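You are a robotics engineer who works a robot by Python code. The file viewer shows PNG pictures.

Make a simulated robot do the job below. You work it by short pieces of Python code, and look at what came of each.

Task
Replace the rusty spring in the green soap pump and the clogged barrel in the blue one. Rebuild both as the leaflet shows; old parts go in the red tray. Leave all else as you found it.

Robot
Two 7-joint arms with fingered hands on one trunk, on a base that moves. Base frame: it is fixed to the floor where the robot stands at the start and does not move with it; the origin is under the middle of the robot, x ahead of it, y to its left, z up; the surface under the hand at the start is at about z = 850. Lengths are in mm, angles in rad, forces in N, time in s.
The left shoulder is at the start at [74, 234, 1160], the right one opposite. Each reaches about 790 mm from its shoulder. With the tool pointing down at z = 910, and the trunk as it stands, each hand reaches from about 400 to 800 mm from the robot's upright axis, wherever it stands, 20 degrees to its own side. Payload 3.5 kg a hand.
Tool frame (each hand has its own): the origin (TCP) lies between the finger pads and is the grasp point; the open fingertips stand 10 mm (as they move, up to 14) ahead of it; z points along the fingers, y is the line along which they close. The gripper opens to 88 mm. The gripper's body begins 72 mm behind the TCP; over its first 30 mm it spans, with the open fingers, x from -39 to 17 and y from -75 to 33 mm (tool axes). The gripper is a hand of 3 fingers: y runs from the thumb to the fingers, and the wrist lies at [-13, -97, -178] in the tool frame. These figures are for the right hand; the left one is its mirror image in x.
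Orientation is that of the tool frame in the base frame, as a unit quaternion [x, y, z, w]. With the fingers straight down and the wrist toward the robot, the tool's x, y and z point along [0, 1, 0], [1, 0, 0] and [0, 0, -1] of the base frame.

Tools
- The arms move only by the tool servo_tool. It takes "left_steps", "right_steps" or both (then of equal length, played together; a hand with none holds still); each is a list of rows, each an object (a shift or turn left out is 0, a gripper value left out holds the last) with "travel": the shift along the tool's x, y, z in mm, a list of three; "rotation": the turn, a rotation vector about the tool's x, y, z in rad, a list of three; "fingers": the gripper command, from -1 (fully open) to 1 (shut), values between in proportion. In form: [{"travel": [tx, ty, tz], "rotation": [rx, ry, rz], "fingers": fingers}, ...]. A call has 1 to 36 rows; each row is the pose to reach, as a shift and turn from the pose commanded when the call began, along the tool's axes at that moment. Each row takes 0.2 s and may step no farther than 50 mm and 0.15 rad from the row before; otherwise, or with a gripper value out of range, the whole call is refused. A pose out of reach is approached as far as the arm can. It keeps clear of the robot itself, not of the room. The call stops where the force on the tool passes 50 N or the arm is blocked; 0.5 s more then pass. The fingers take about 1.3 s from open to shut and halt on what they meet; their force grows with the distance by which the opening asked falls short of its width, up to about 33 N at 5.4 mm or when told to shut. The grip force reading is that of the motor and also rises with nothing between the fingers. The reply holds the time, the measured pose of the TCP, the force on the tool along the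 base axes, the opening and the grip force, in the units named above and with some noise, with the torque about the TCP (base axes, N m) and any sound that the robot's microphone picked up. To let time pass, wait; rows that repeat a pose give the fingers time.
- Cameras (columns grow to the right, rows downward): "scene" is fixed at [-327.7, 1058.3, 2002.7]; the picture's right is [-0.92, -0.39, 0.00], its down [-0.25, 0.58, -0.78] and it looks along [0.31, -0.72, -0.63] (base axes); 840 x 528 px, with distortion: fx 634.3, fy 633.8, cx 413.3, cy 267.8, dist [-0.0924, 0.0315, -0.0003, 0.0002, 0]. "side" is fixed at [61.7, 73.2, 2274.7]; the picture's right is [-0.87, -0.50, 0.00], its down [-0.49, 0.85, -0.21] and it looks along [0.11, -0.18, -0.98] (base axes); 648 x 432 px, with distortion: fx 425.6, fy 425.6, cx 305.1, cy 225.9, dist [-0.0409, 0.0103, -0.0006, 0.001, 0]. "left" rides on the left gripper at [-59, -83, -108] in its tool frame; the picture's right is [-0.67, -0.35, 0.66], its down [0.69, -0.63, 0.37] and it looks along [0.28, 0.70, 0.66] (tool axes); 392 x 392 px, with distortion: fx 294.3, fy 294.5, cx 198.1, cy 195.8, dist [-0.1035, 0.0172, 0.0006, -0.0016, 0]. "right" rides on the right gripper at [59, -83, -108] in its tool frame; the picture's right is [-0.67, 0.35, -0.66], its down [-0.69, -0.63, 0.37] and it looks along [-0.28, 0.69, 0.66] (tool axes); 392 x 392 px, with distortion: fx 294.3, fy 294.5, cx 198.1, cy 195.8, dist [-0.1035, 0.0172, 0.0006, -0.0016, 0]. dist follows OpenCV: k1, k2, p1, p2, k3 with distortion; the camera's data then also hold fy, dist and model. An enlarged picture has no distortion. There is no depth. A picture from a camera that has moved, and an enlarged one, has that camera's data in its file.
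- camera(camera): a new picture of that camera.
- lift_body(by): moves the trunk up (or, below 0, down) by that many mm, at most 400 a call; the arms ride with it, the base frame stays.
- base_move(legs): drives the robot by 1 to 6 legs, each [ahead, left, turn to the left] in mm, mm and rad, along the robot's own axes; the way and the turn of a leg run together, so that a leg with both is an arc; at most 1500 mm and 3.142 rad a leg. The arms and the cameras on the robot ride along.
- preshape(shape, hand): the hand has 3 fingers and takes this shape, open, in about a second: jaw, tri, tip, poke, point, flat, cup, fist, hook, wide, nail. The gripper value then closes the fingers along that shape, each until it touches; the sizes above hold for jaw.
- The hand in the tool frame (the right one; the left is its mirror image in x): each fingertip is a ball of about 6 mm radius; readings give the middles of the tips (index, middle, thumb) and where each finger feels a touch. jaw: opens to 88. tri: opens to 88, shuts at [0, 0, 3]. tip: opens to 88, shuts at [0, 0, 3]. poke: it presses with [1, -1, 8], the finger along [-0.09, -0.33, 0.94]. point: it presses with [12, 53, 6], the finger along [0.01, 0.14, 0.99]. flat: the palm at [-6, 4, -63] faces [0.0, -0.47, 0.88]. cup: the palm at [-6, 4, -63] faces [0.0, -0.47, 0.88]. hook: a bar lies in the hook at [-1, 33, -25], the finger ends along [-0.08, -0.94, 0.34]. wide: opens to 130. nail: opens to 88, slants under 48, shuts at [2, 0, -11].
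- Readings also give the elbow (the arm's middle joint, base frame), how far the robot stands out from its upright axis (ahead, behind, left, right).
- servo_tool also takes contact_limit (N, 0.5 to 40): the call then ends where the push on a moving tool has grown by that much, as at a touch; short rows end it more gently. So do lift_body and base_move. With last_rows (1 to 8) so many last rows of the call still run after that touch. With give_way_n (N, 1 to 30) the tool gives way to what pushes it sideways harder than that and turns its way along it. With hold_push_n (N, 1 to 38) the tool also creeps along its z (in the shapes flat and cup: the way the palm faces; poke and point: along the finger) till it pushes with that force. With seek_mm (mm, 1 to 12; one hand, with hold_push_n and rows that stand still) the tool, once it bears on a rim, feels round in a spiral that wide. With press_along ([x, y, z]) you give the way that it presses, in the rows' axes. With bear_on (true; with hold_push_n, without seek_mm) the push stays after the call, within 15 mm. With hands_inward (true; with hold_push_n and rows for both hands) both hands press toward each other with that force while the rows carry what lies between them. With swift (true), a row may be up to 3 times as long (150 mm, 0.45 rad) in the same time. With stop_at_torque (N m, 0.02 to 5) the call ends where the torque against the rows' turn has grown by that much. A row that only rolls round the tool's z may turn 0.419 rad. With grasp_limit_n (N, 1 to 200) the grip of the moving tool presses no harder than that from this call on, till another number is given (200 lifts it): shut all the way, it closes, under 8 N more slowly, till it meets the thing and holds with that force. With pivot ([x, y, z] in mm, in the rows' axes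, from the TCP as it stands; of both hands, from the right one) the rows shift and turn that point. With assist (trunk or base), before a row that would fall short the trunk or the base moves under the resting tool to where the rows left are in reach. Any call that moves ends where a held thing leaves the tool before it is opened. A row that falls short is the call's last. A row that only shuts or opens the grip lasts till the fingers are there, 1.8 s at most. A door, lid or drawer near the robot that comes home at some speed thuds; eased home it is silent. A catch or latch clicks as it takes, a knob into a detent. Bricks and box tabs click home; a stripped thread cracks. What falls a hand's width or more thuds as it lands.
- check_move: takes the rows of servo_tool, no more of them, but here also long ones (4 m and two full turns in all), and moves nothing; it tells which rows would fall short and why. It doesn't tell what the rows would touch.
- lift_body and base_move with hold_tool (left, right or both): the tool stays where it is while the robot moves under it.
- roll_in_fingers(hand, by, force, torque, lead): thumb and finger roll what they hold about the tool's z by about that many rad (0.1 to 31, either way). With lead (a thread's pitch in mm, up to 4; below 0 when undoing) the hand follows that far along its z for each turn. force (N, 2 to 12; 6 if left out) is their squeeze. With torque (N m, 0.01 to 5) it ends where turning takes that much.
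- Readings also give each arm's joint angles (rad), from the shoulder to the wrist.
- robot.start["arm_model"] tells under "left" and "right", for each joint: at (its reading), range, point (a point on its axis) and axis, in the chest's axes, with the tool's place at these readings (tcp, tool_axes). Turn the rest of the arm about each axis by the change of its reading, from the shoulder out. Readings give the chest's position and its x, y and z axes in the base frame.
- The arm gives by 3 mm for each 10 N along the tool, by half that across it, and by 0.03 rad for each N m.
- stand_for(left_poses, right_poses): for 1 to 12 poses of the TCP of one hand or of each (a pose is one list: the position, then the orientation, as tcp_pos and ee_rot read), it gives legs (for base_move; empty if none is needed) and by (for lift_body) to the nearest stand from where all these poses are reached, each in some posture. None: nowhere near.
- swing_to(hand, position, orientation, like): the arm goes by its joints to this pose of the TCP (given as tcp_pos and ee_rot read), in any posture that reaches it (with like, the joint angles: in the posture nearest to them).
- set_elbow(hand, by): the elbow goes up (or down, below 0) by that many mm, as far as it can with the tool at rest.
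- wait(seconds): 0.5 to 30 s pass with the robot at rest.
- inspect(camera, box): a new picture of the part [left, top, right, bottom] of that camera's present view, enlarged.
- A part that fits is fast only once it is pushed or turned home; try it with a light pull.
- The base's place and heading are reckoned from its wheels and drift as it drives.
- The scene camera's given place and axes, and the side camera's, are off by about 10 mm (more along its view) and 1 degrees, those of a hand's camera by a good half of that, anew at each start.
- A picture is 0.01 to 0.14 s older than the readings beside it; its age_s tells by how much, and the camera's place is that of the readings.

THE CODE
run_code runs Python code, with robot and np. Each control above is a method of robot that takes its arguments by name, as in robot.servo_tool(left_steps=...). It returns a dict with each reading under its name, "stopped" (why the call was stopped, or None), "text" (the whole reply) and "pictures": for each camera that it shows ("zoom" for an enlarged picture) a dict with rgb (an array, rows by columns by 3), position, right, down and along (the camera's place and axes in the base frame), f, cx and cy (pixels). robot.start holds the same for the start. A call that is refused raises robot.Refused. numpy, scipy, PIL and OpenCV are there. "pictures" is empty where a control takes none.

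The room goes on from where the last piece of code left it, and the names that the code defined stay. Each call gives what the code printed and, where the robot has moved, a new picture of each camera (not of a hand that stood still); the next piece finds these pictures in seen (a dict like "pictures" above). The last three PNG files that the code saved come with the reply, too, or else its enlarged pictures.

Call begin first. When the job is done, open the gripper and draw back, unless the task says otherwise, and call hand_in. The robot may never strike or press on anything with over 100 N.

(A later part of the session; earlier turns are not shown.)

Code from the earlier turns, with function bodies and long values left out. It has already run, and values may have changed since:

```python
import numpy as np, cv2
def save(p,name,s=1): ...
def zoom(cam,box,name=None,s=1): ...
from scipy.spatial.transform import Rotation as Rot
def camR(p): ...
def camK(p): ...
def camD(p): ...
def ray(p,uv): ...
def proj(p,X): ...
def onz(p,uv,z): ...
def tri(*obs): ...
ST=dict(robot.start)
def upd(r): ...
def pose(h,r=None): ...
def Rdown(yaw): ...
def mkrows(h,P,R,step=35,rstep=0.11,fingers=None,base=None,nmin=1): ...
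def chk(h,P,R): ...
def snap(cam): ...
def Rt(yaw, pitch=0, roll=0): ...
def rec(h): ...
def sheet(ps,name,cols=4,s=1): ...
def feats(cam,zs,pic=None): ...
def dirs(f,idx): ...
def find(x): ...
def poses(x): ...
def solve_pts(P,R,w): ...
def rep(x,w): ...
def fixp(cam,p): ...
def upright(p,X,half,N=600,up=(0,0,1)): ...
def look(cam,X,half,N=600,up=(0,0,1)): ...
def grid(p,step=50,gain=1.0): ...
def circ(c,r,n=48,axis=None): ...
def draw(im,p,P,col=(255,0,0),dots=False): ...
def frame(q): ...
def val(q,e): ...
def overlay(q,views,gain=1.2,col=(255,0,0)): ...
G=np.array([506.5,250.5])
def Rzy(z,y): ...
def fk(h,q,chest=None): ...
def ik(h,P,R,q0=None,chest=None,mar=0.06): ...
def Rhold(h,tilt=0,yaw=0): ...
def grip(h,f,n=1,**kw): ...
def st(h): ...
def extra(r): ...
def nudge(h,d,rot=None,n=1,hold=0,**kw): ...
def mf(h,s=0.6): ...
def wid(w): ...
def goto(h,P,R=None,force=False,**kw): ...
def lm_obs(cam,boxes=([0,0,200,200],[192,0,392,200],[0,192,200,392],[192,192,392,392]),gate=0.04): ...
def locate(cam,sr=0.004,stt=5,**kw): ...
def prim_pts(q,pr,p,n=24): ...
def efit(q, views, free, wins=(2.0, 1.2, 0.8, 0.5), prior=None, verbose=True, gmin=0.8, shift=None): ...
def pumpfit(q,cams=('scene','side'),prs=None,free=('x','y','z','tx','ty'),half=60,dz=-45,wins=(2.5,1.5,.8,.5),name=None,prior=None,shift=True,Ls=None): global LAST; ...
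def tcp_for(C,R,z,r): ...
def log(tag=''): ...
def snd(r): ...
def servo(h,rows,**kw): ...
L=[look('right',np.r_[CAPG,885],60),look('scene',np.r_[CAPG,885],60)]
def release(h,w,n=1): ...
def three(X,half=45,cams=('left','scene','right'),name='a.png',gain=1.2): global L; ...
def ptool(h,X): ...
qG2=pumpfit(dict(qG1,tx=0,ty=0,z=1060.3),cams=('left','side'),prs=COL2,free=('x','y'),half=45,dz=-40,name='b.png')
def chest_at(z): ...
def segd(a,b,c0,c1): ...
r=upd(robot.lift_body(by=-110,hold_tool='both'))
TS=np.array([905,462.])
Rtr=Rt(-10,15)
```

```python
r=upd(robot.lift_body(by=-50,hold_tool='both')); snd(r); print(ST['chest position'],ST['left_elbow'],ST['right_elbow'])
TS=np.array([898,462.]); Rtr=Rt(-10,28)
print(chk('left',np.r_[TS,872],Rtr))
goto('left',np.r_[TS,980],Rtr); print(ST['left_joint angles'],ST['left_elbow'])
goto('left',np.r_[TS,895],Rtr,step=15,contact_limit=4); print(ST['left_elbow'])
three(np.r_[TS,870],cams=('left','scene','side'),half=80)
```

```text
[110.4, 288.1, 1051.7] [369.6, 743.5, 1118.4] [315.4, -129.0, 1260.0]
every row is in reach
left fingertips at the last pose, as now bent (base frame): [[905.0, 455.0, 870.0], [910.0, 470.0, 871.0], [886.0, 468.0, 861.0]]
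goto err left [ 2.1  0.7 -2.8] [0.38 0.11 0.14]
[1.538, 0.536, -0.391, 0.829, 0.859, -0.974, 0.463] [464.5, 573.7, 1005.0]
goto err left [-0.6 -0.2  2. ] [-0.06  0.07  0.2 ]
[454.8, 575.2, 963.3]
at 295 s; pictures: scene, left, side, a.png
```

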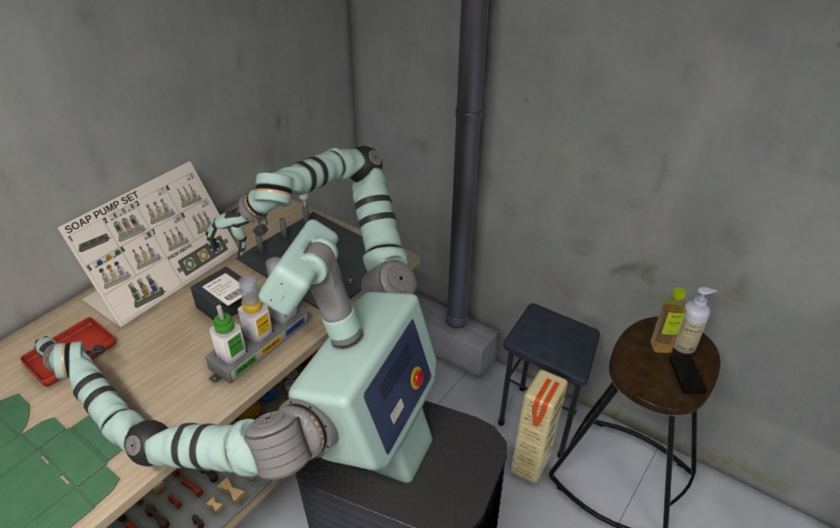

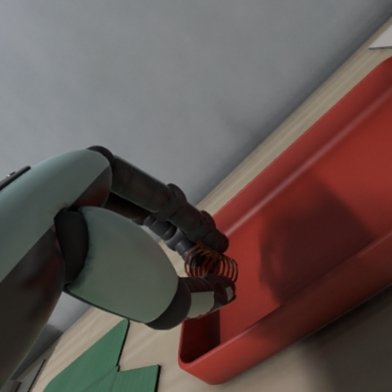

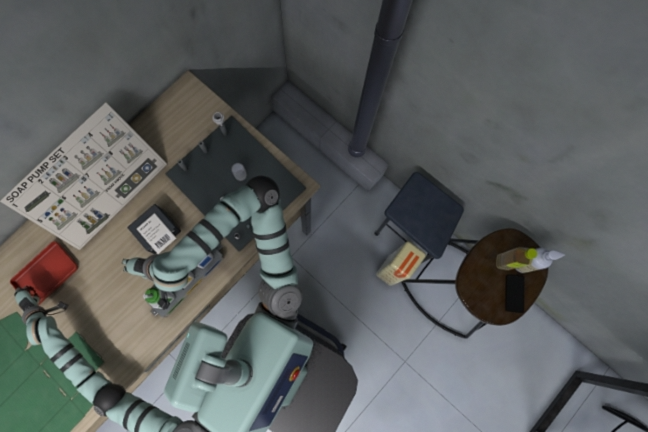

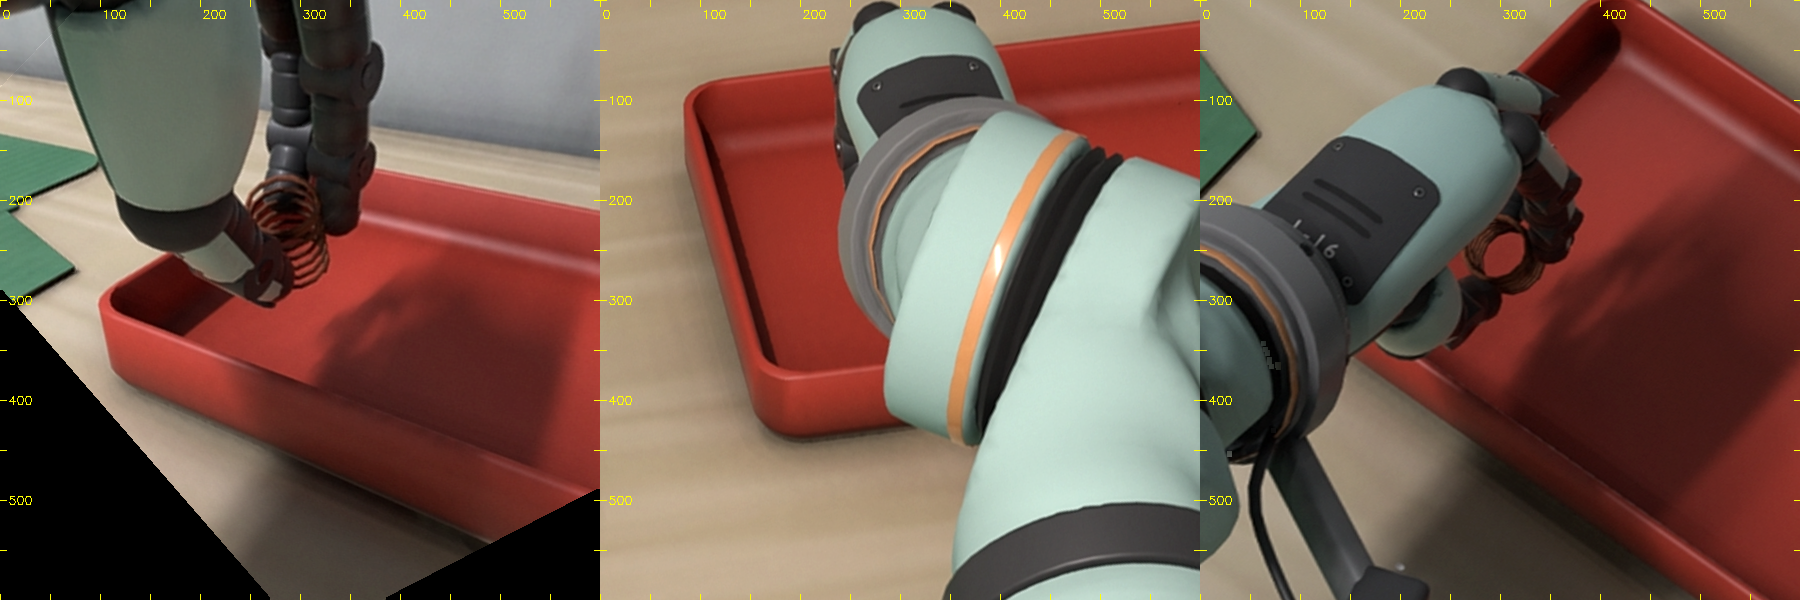

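```python
goto('left',np.r_[908,460,893],Rtr,step=15,contact_limit=3)
r=nudge('left',[0,0,-17],n=17,contact_limit=1.5); st('left'); log()
grip('left',wid(30)); st('left')
nudge('left',[-5,0,60],n=4,contact_limit=3)
goto('left',np.r_[760,520,1050],Rt(-10,20))
three(np.r_[905,420,865],cams=('left','scene','side'),half=120)
```

```text
left p [907.  462.4 875.7] F [0.4, -0.9, 0.3] T [-0.01, 0.0, -0.01] w 6.8 gf 3.8 tips [[-8.2, 7.2, 3.9], [7.8, 10.2, 3.7], [1.1, -15.4, 3.4]]
 R [ 508.   186.7 1160.1] [-0.36 -0.02  0.24] 43.0 | L [907.1 462.5 875.8] [-0.13  0.14 -0.13] 6.7
left p [907.1 462.5 875.9] F [0.2, 0.5, 0.5] T [-0.01, 0.03, -0.02] w 30.4 gf 0.0 tips [[-8.4, 20.9, 3.1], [7.1, 21.0, 3.7], [-0.1, -21.0, 2.8]]
goto err left [-2.9 -1.5 -1.1] [ 0.18 -0.2  -0.01]
at 307 s; pictures: scene, left, side, a.png
```

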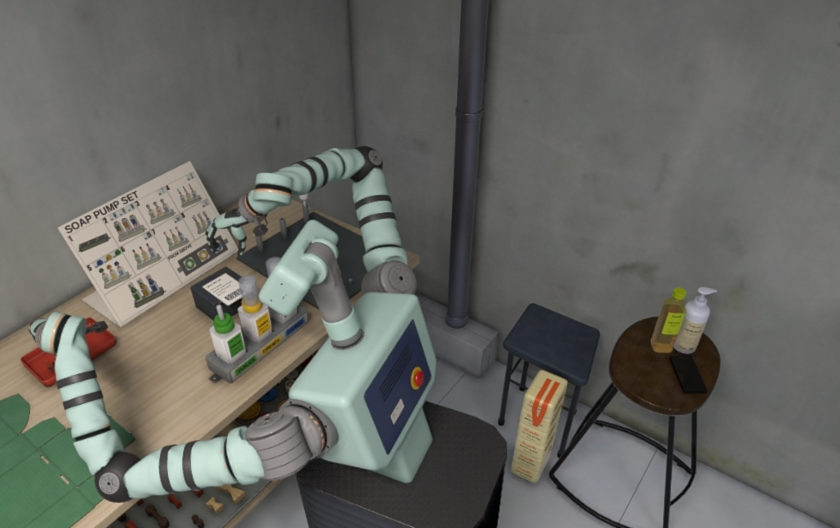

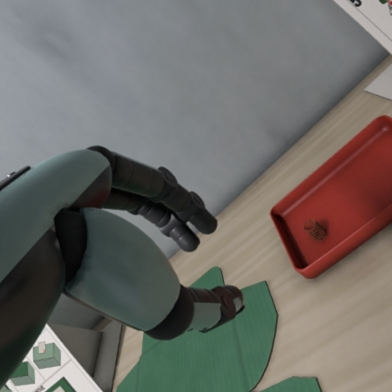

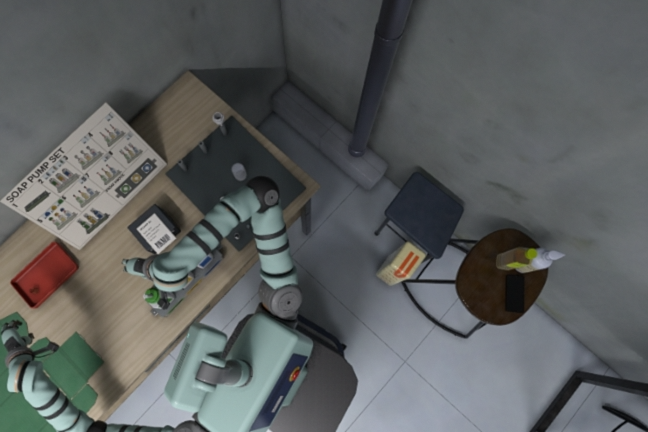

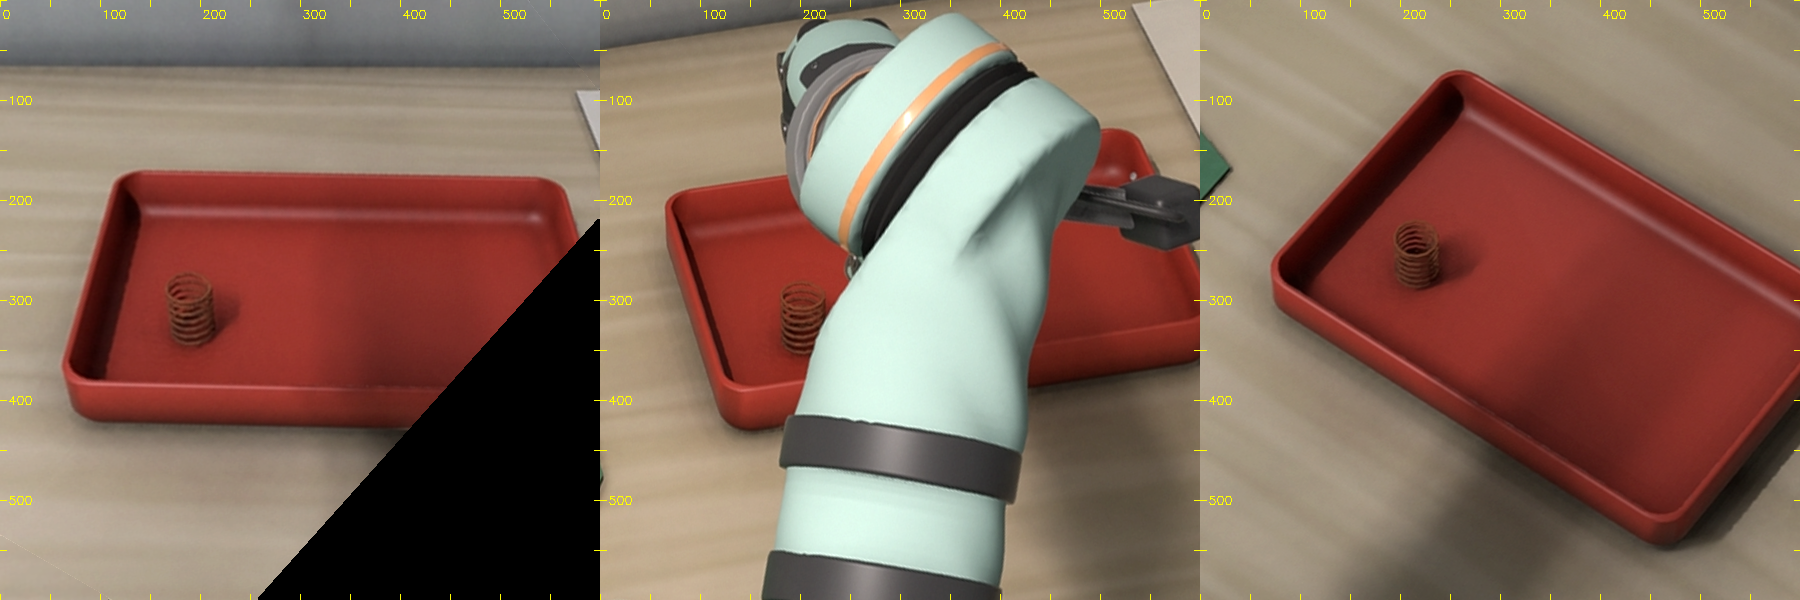

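```python
goto('left',np.r_[620,560,1130],Rt(-25,10))
r=upd(robot.lift_body(by=125,hold_tool='both')); snd(r); print(ST['chest position'])
r=upd(robot.base_move(legs=[[-48,-215,0]])); snd(r); print(ST['robot x, y, heading']); st('left'); st('right')
upd(robot.wait(seconds=1))
for i in range(2):
    locate('left',sr=0.01,stt=10); locate('right',sr=0.01,stt=10)
save(np.zeros((8,8,3),np.uint8),'a.png')
```

```text
goto err left [0.  3.3 2.7] [-0.26 -0.16  0.39]
[62.5, 287.8, 1183.4]
[9.2, 69.8, -0.002]
left p [ 571.1  343.4 1132.6] F [0.3, -0.5, -0.1] T [0.02, 0.0, 0.02] w 30.3 gf 0.0 tips [[-8.4, 20.9, 3.1], [7.1, 21.0, 3.7], [0.0, -22.4, 1.9]]
right p [ 459.4  -31.8 1159.3] F [-0.5, 0.1, 1.1] T [0.02, -0.02, -0.04] w 43.0 gf 0.1 tips [[8.5, 28.3, 4.0], [-6.0, 27.7, 3.9], [0.1, -28.3, 2.9]]
left n 435 inl 396 rot mrad [-0.68  0.01  0.46] true-read [ 1.31 -0.1  -0.03] sd [0.35 0.59 0.45 0.22 0.24 0.35]
right n 390 inl 353 rot mrad [ 1.57 -2.06  0.31] true-read [ 0.91  0.95 -0.15] sd [0.25 0.48 0.24 0.11 0.18 0.3 ]
left n 443 inl 403 rot mrad [-0.85 -0.09  0.33] true-read [ 1.32  0.   -0.13] sd [0.32 0.55 0.4  0.21 0.21 0.32]
right n 407 inl 364 rot mrad [ 1.61 -2.11  0.3 ] true-read [ 0.92  0.95 -0.18] sd [0.26 0.51 0.26 0.11 0.19 0.32]
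at 314 s; pictures: scene, right, left, side, a.png
```

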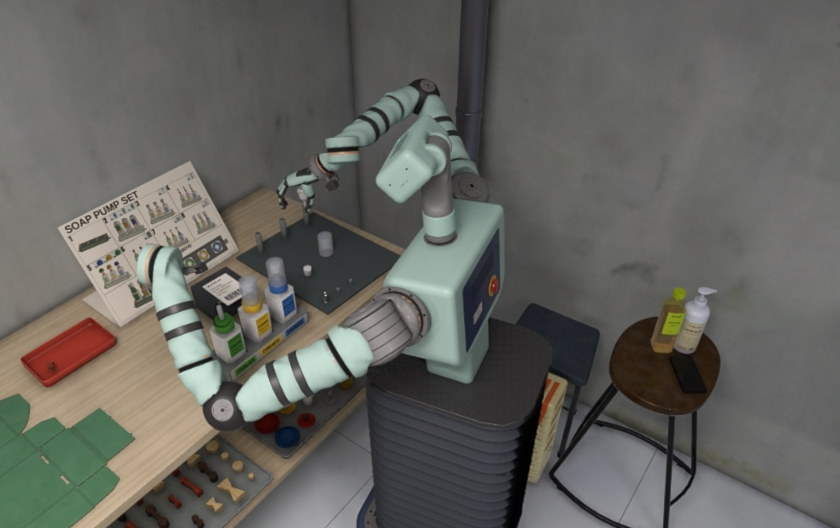

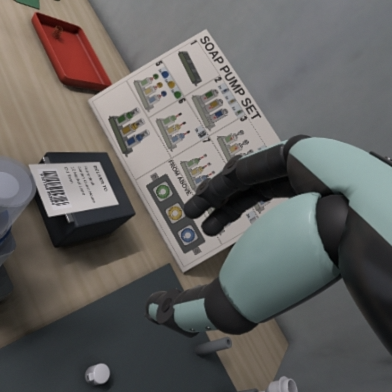

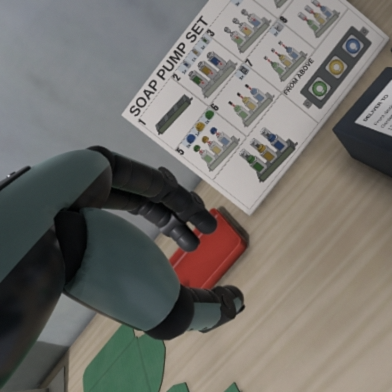

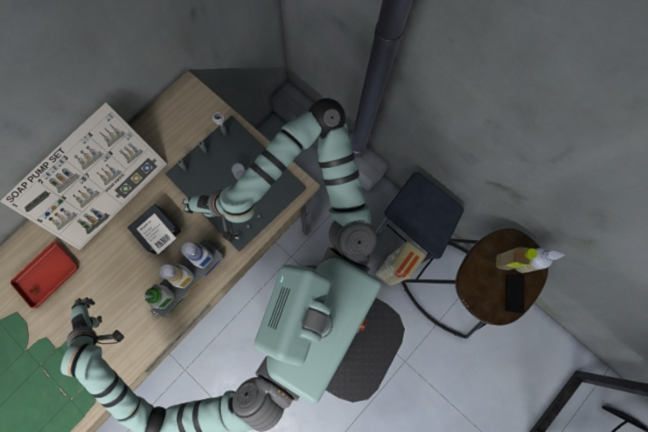

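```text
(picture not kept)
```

```python
OFF=np.array([1.0,0.4,0.])
def pose(h,r=None):
    r=r or ST
    return np.array(r[h+'_tcp_pos'],float)+OFF,Rot.from_quat(r[h+'_ee_rot'])
_fixp=fixp
def fixp(cam,p):
    if p.get('fixed'): return p
    q=_fixp(cam,p)
    if cam in('left','right'): q['position']=q['position']+OFF
    return q
def viewP(h,X,R,k=1.0):
    s=1 if h=='right' else -1
    cam=np.array([59*s,-83,-108.]); return np.array(X,float)-R.apply(cam+k*(np.array([67*s,67,68.])-cam))
RvL=Rhold('left',10,-20); PvL=viewP('left',np.r_[G,1040],RvL); print(PvL)
grip('left',wid(20))
goto('left',PvL+[10,60,100],RvL); goto('left',PvL,RvL,step=20,contact_limit=5); print(ST['left_joint angles'],ST['left_elbow'])
SP=np.array([411.2,-42.])
for yw in (-15,0,15): print(yw,chk('right',np.r_[SP,876],Rt(yw)).split('\n')[0])
print(ST['right_joint angles'],ST['right_elbow'])
three(np.r_[G,1030],cams=('left','scene','side'))
```

```text
[492.57 352.84 985.83]
goto err left [ 2.33 -0.84  0.17] [ 1.93 -1.09  0.54]
goto err left [ 0.93 -3.44 -0.73] [-0.3   0.05 -0.19]
[0.649, 0.49, 0.414, 1.079, 2.634, -2.423, 0.988] [244.9, 439.0, 973.9]
-15 every row is in reach
0 right hand would fall short: row 3 (row 3: joint 5 at its end (1 is at the shoulder); short by 37.0 mm and 0.035 rad; another posture of the arm reaches the last pose; with assist the robot looks for a place from which the rows are in reach)
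15 right hand would fall short: row 3 (row 3: joint 5 at its end (1 is at the shoulder); short by 68.0 mm and 0.052 rad; another posture of the arm reaches the last pose; with assist the robot looks for a place from which the rows are in reach)
[2.108, 1.246, -1.546, 2.262, -2.258, 1.321, -2.133] [260.4, -346.3, 1355.0]
at 324 s; pictures: scene, left, side, a.png
```

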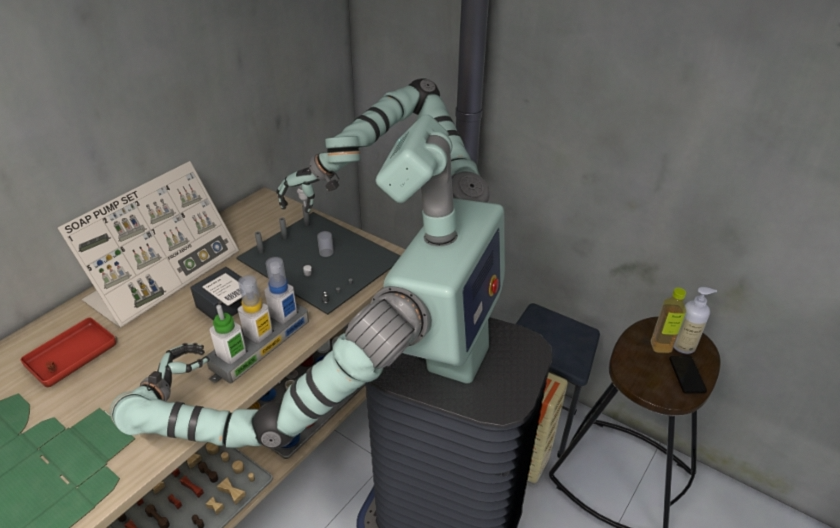

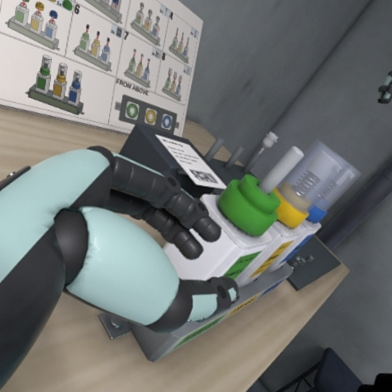

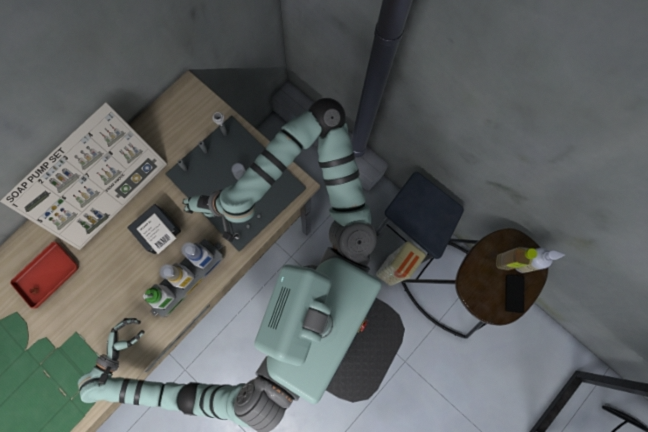

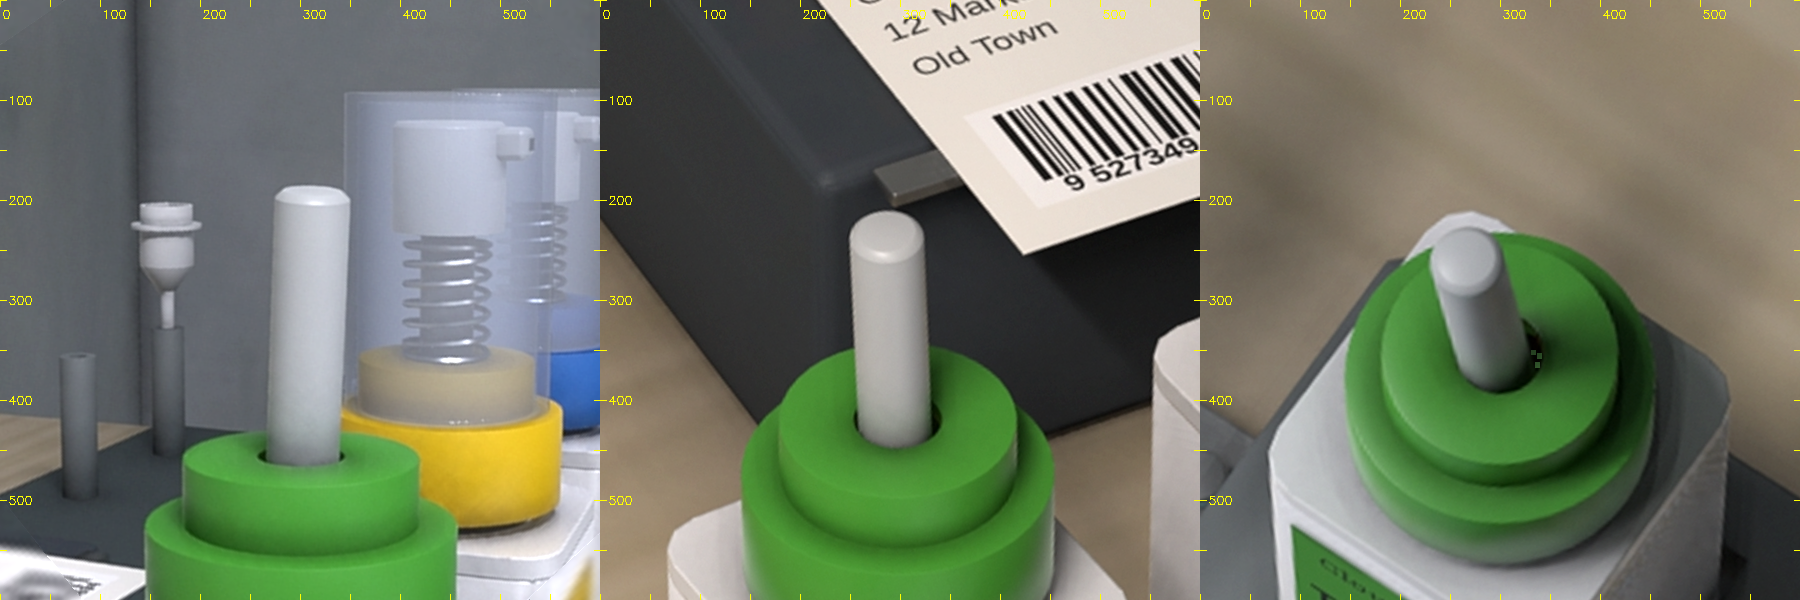

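```python
COL3=[('sil','rk','zkb+2','zkb+17'),('sil','rs','zcb+1','zs-1'),('arc','rs','zs','front'),('arc','rk','zcb','front')]
STEM=[('sil','rst',-34,-2),('arc','rst-0.3',-1.2,'top')]
qk=pumpfit(dict(qG2,tx=0,ty=0),prs=COL3,free=('x','y','z'),Ls=L)
qs=pumpfit(dict(x=503.8,y=255,z=1046.5,rst=5.53,tx=-50,ty=70),prs=STEM,Ls=L,shift=False,wins=(2,1.2,.6,.4),name='b.png',prior={'tx':100,'ty':100})
Rs=Rt(-15)
goto('right',np.r_[SP+[0,-20],1100],Rs)
goto('right',np.r_[SP,925],Rs,step=25,contact_limit=5); grip('right',wid(40)); print(ST['right_joint angles'])
SPR=[('sil','ro',1,23),('arc','ro',0.6,'front'),('arc','ro',23.6,'top')]
qsp=pumpfit(dict(x=411.2,y=-42,z=858,ro=9,tx=0,ty=0),cams=('right','scene'),prs=SPR,free=('x','y','z','ro'),dz=12,half=35,wins=(1.5,1,.6,.4),name='a.png')
```

```text
{'x': 507.13, 'y': 250.46, 'z': 1058.96} med 0.083 inl 0.76 shifts [ 0.68 -0.05  0.11 -0.09 -0.25 -0.15]
{'x': 504.78, 'y': 255.15, 'z': 1047.19, 'tx': -45.76, 'ty': 88.52} med 0.037 inl 0.83 shifts 
goto err right [ 1.3 -1.9 -1.3] [ 0.    0.   -0.11]
[1.787, 0.827, -1.895, 2.311, -2.827, 1.693, -1.349]
{'x': 408.78, 'y': -37.71, 'z': 862.38, 'ro': 7.82} med 0.077 inl 0.65 shifts [ 0.62 -1.66 -0.01  0.2 ]
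at 335 s; pictures: scene, right, side, b.png, a.png
```

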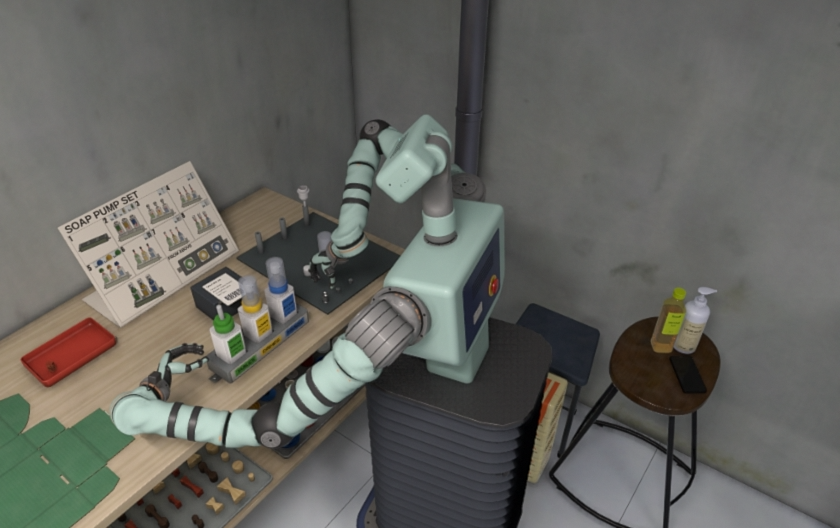

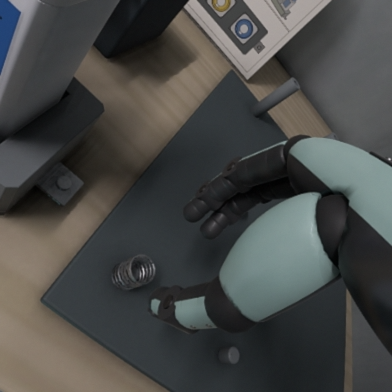

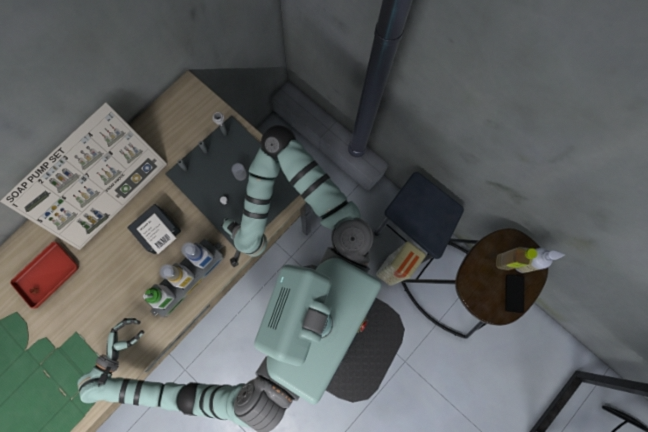

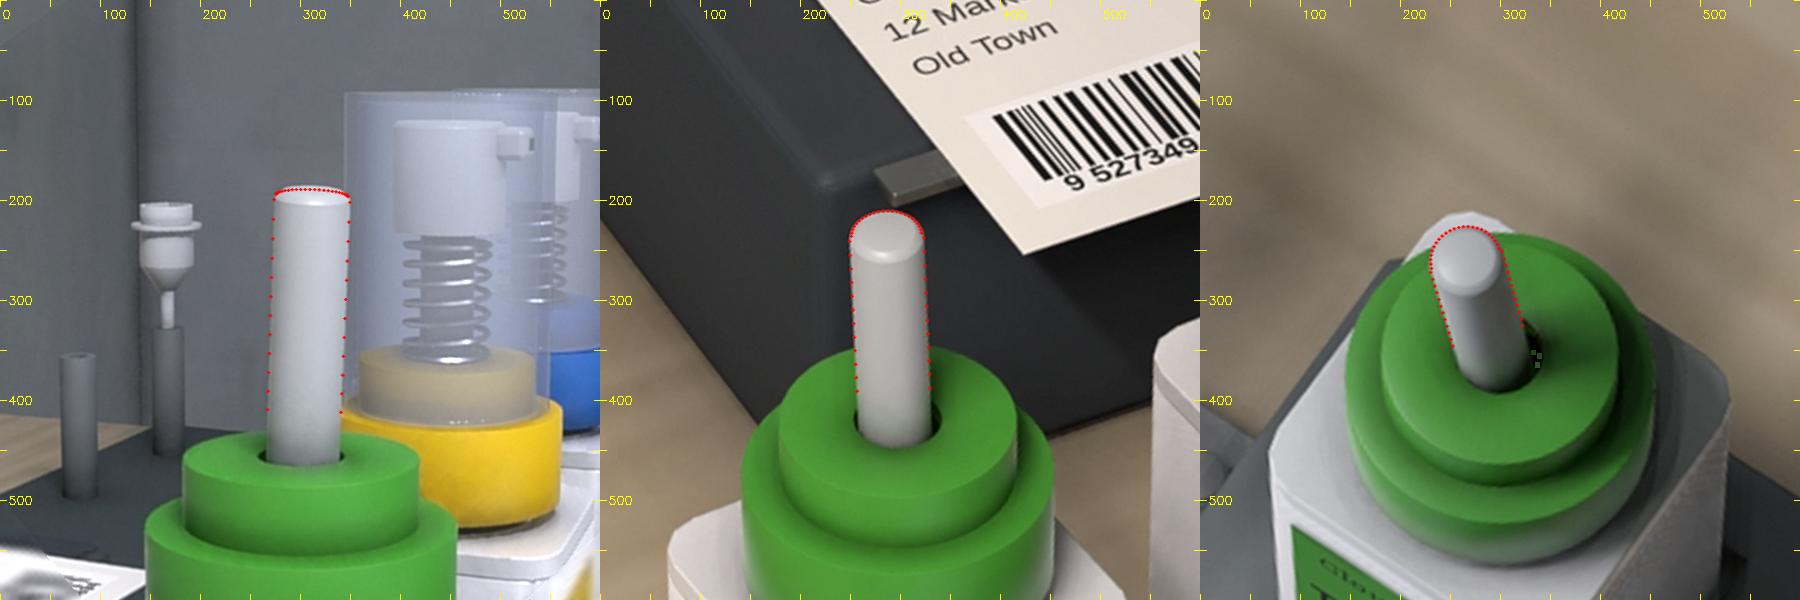

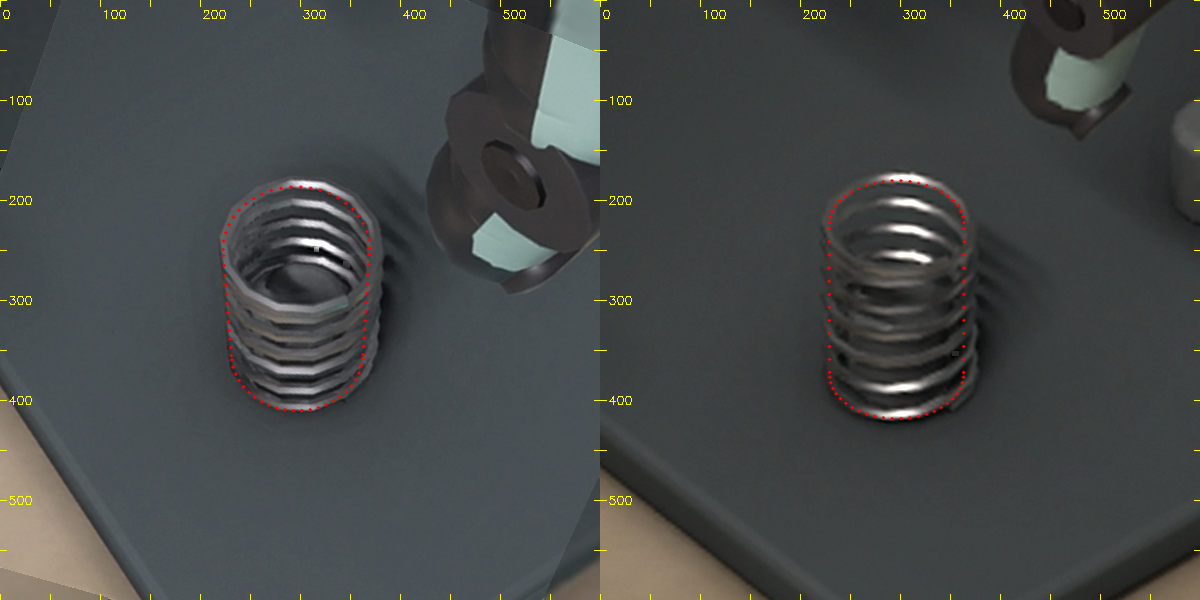

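```python
def elbow(h,by):
    r=upd(robot.set_elbow(hand=h,by=by)); snd(r); print(h,ST[h+'_joint angles'],ST[h+'_elbow'])
print(ST['right_elbow']); elbow('right',-70)
P=np.r_[SP,879]-Rs.apply([-1.5,-2,0])
goto('right',P+[0,0,22],Rs,step=10,contact_limit=4)
goto('right',P,Rs,step=8,contact_limit=3,fix=2); st('right'); print(ST['right_joint angles'])
r=grip('right',1,grasp_limit_n=3); st('right'); print(r.get('right_touch')); log()
three(np.r_[SP,872],cams=('right','scene'),half=35,name='b.png')
r=nudge('right',[0,0,30],n=10,contact_limit=3); log(); st('right')
three(np.r_[SP,895],cams=('right','scene'),half=35)
```

```text
[349.2, -271.8, 1260.6]
   > right hand out of reach, approached as far as the arm can: row 1
right [1.761, 0.838, -1.864, 2.313, -2.843, 1.723, -1.382] [346.2, -275.6, 1251.6]
goto err right [-0.92  1.27  1.6 ] [-0.57 -0.01  0.46]
right p [413.3 -40.8 879.4] F [0.1, 0.8, -0.5] T [0.02, 0.0, 0.02] w 39.5 gf 0.1 tips [[7.2, 26.0, 4.0], [-7.7, 25.8, 3.8], [-0.4, -26.7, 2.6]]
[1.808, 0.709, -2.063, 2.234, -2.857, 1.56, -1.15]
right p [413.1 -40.7 879.4] F [-0.4, -0.7, 0.1] T [0.01, -0.01, -0.02] w 11.8 gf 3.1 tips [[6.7, 8.3, 3.0], [-7.0, 11.0, 3.2], [1.3, -15.3, 1.8]]
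[[4.1, 4.9, 2.9], [-5.9, 6.4, 3.0], [-0.9, -11.3, 1.3]]
 R [413.2 -40.6 879.4] [-0.23 -0.29  0.1 ] 11.0 | L [492.2 350.8 985.1] [-0.01  0.34 -0.29] 20.2
 R [411.8 -40.1 909.3] [-0.01  0.37 -0.43] 10.9 | L [492.3 350.8 985. ] [ 0.01 -0.27 -0.16] 20.2
right p [411.8 -40.1 909.3] F [-0.1, -0.8, 0.1] T [-0.05, -0.01, 0.02] w 10.9 gf 2.9 tips [[7.6, 7.8, 4.3], [-7.0, 11.0, 3.2], [1.3, -15.3, 1.8]]
at 344 s; pictures: scene, right, side, b.png, a.png
```

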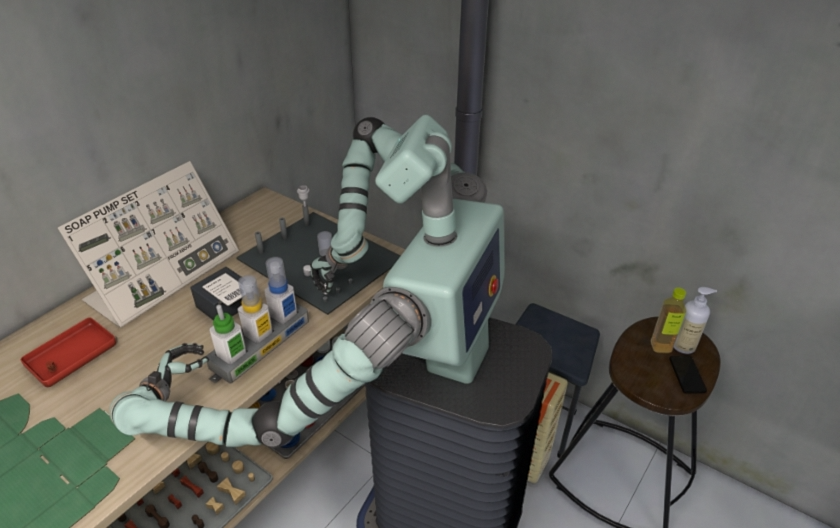

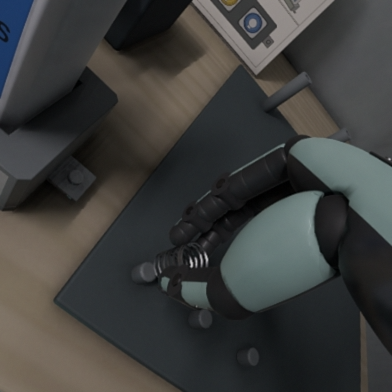

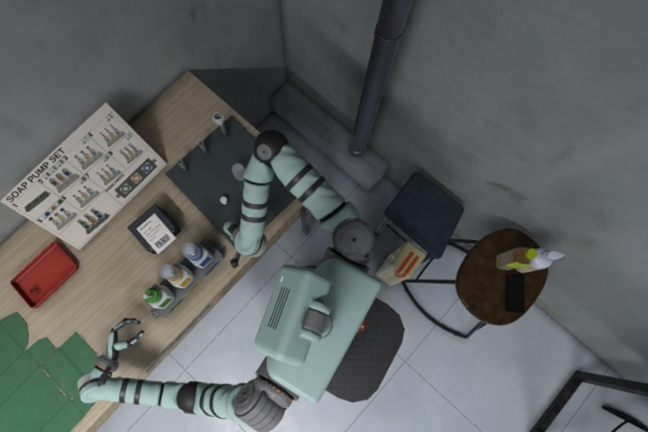

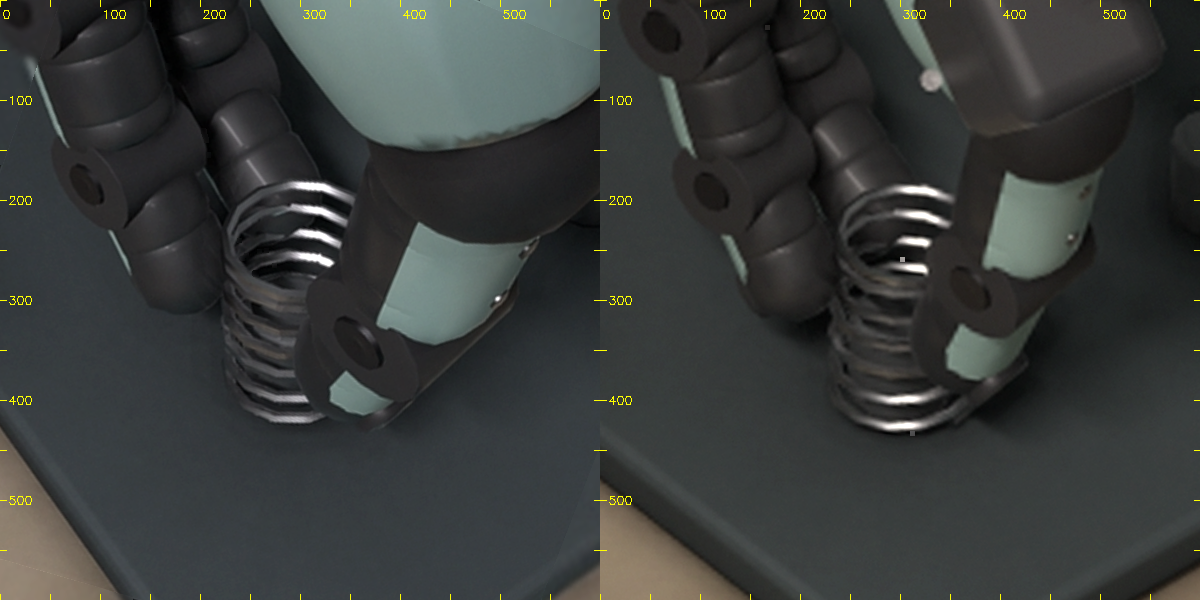

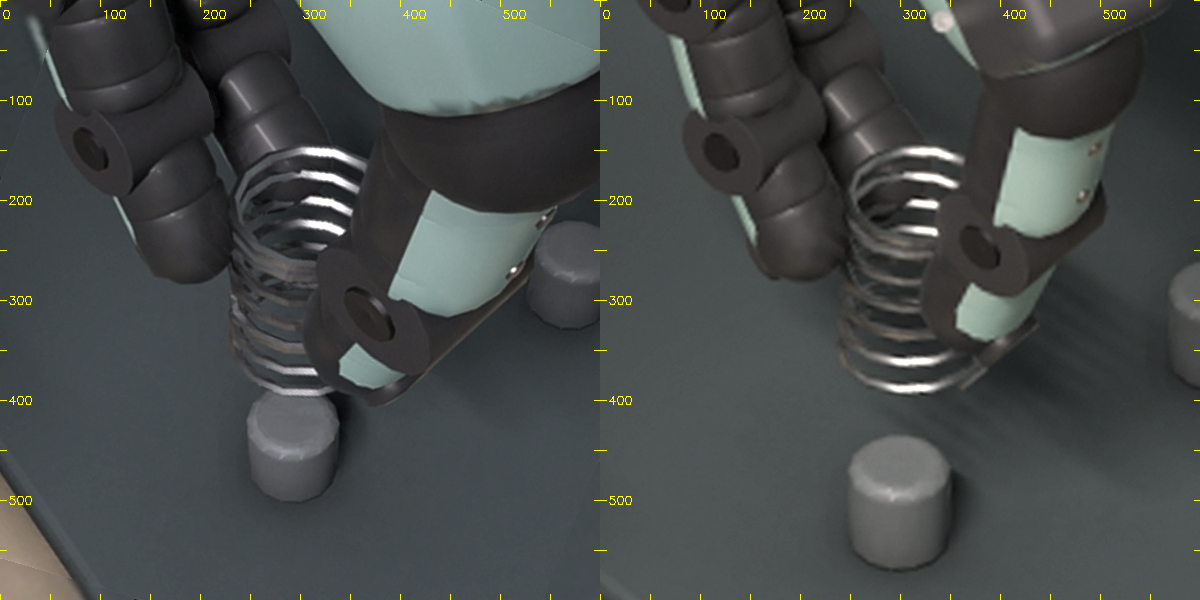

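```python
goto('right',np.r_[415,-45,1120],Rs)
goto('right',np.r_[470,100,1140],Rt(15))
Rg=Rt(32)
top=frame(qs)[0]
P=top+[0,0,21.5+8]-Rg.apply([-2,-3,0])
goto('right',P+[0,0,45],Rg); goto('right',P,Rg,step=12,contact_limit=3,fix=1); st('right'); print(ST['right_joint angles'])
three(top+[0,0,5],half=35)
```

```text
goto err right [-0.3 -1.7 -1.5] [ 0.02  0.16 -0.11]
goto err right [0.5 1.3 2.4] [-0.25  0.05  0.27]
goto err right [ 0.23  0.77 -2.29] [-0.3   0.17 -0.31]
right p [ 506.4  258.3 1076.3] F [-0.5, -0.5, 0.2] T [-0.02, 0.01, 0.0] w 11.1 gf 2.6 tips [[7.3, 6.8, 3.6], [-7.0, 11.0, 3.2], [1.3, -14.6, 2.3]]
[2.091, 0.257, -1.604, 1.29, -1.963, 1.096, -2.377]
at 352 s; pictures: scene, right, side, a.png
```

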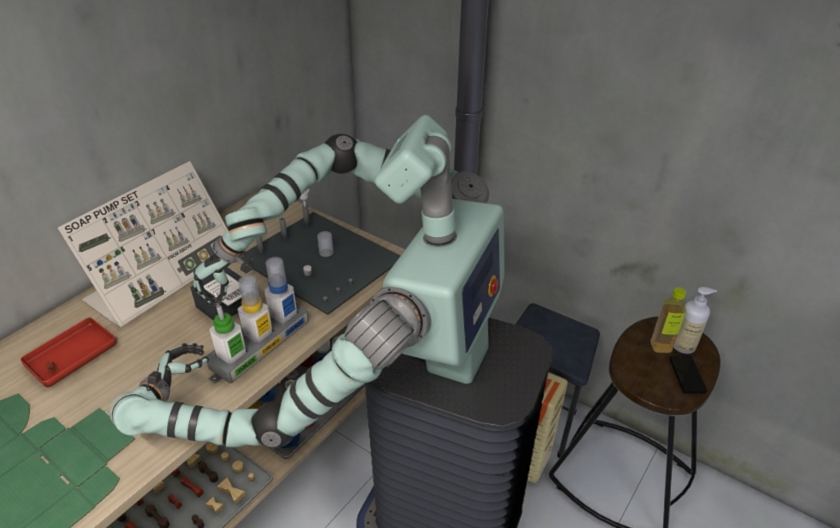

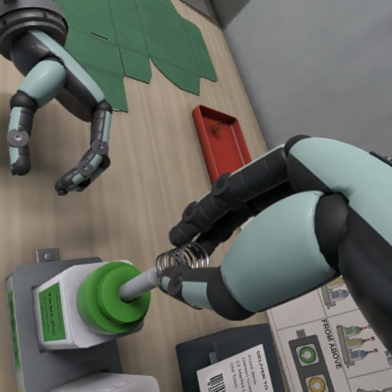

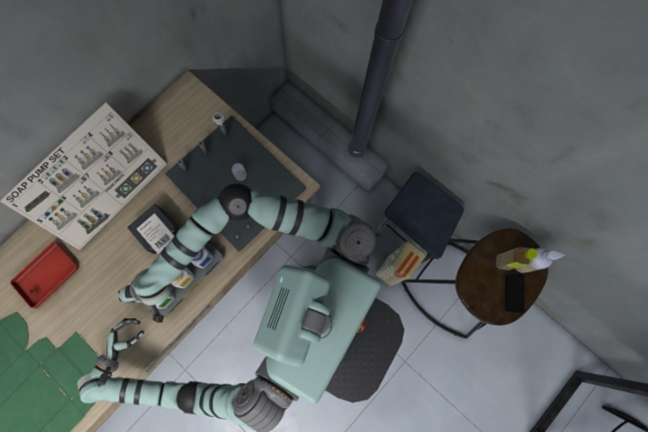

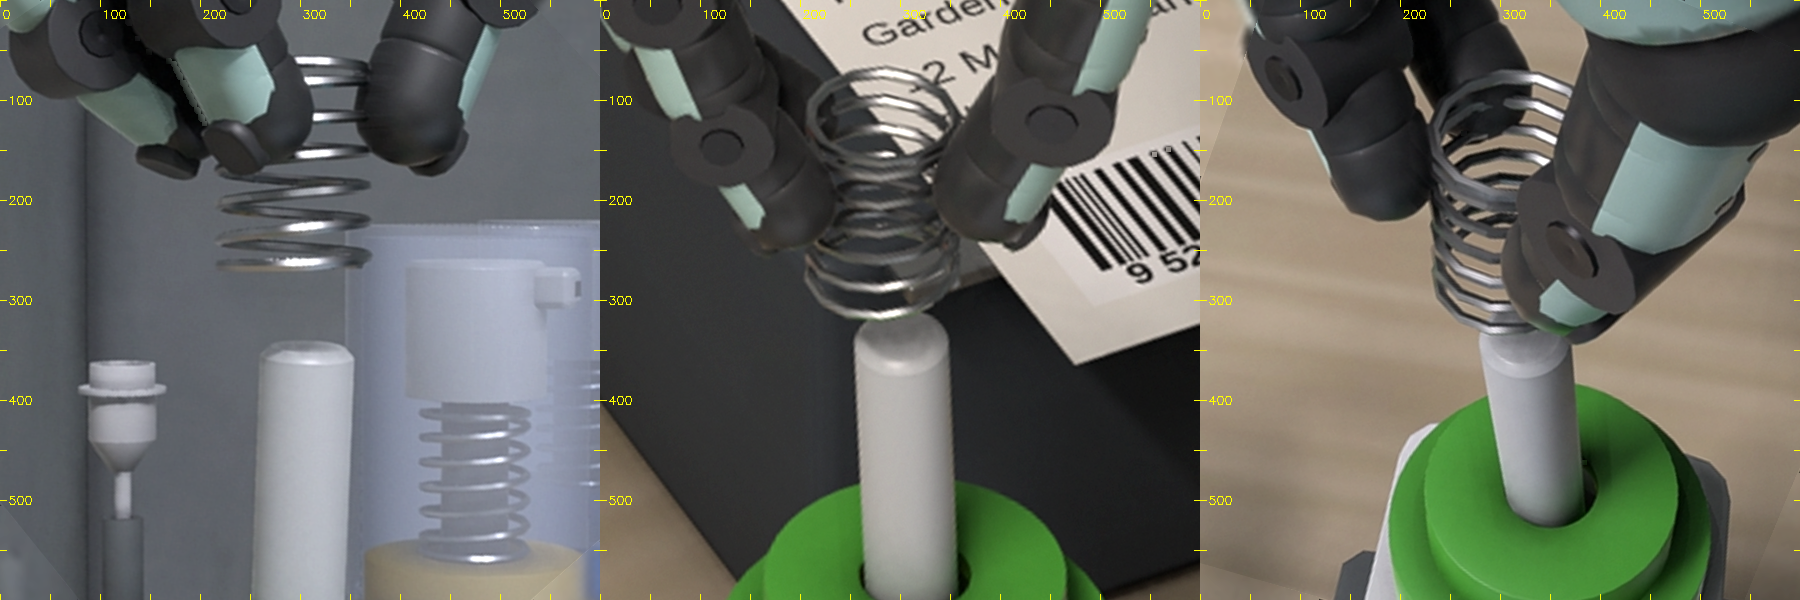

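```python
def latoff(Ls,dus,half):
    A=np.array([p['right'][:2] for p,d in zip(Ls,dus) if d is not None]); b=np.array([d for d in dus if d is not None])*half/300.
    s=np.linalg.lstsq(A,b,rcond=None)[0]; print('offset',s,'res',A@s-b); return np.r_[s,0]
d=latoff(L,[-13,-19,-16],35)
p0=pose('right')[0]
nudge('right',-d+[0,0,-5],n=3,contact_limit=2); print(pose('right')[0]-p0)
three(top+[0,0,5],half=35)
```

```text
offset [1.33 1.78] res [-0.01  0.01 -0.01]
[-0.6 -2.9 -4.3]
at 353 s; pictures: scene, right, side, a.png
```

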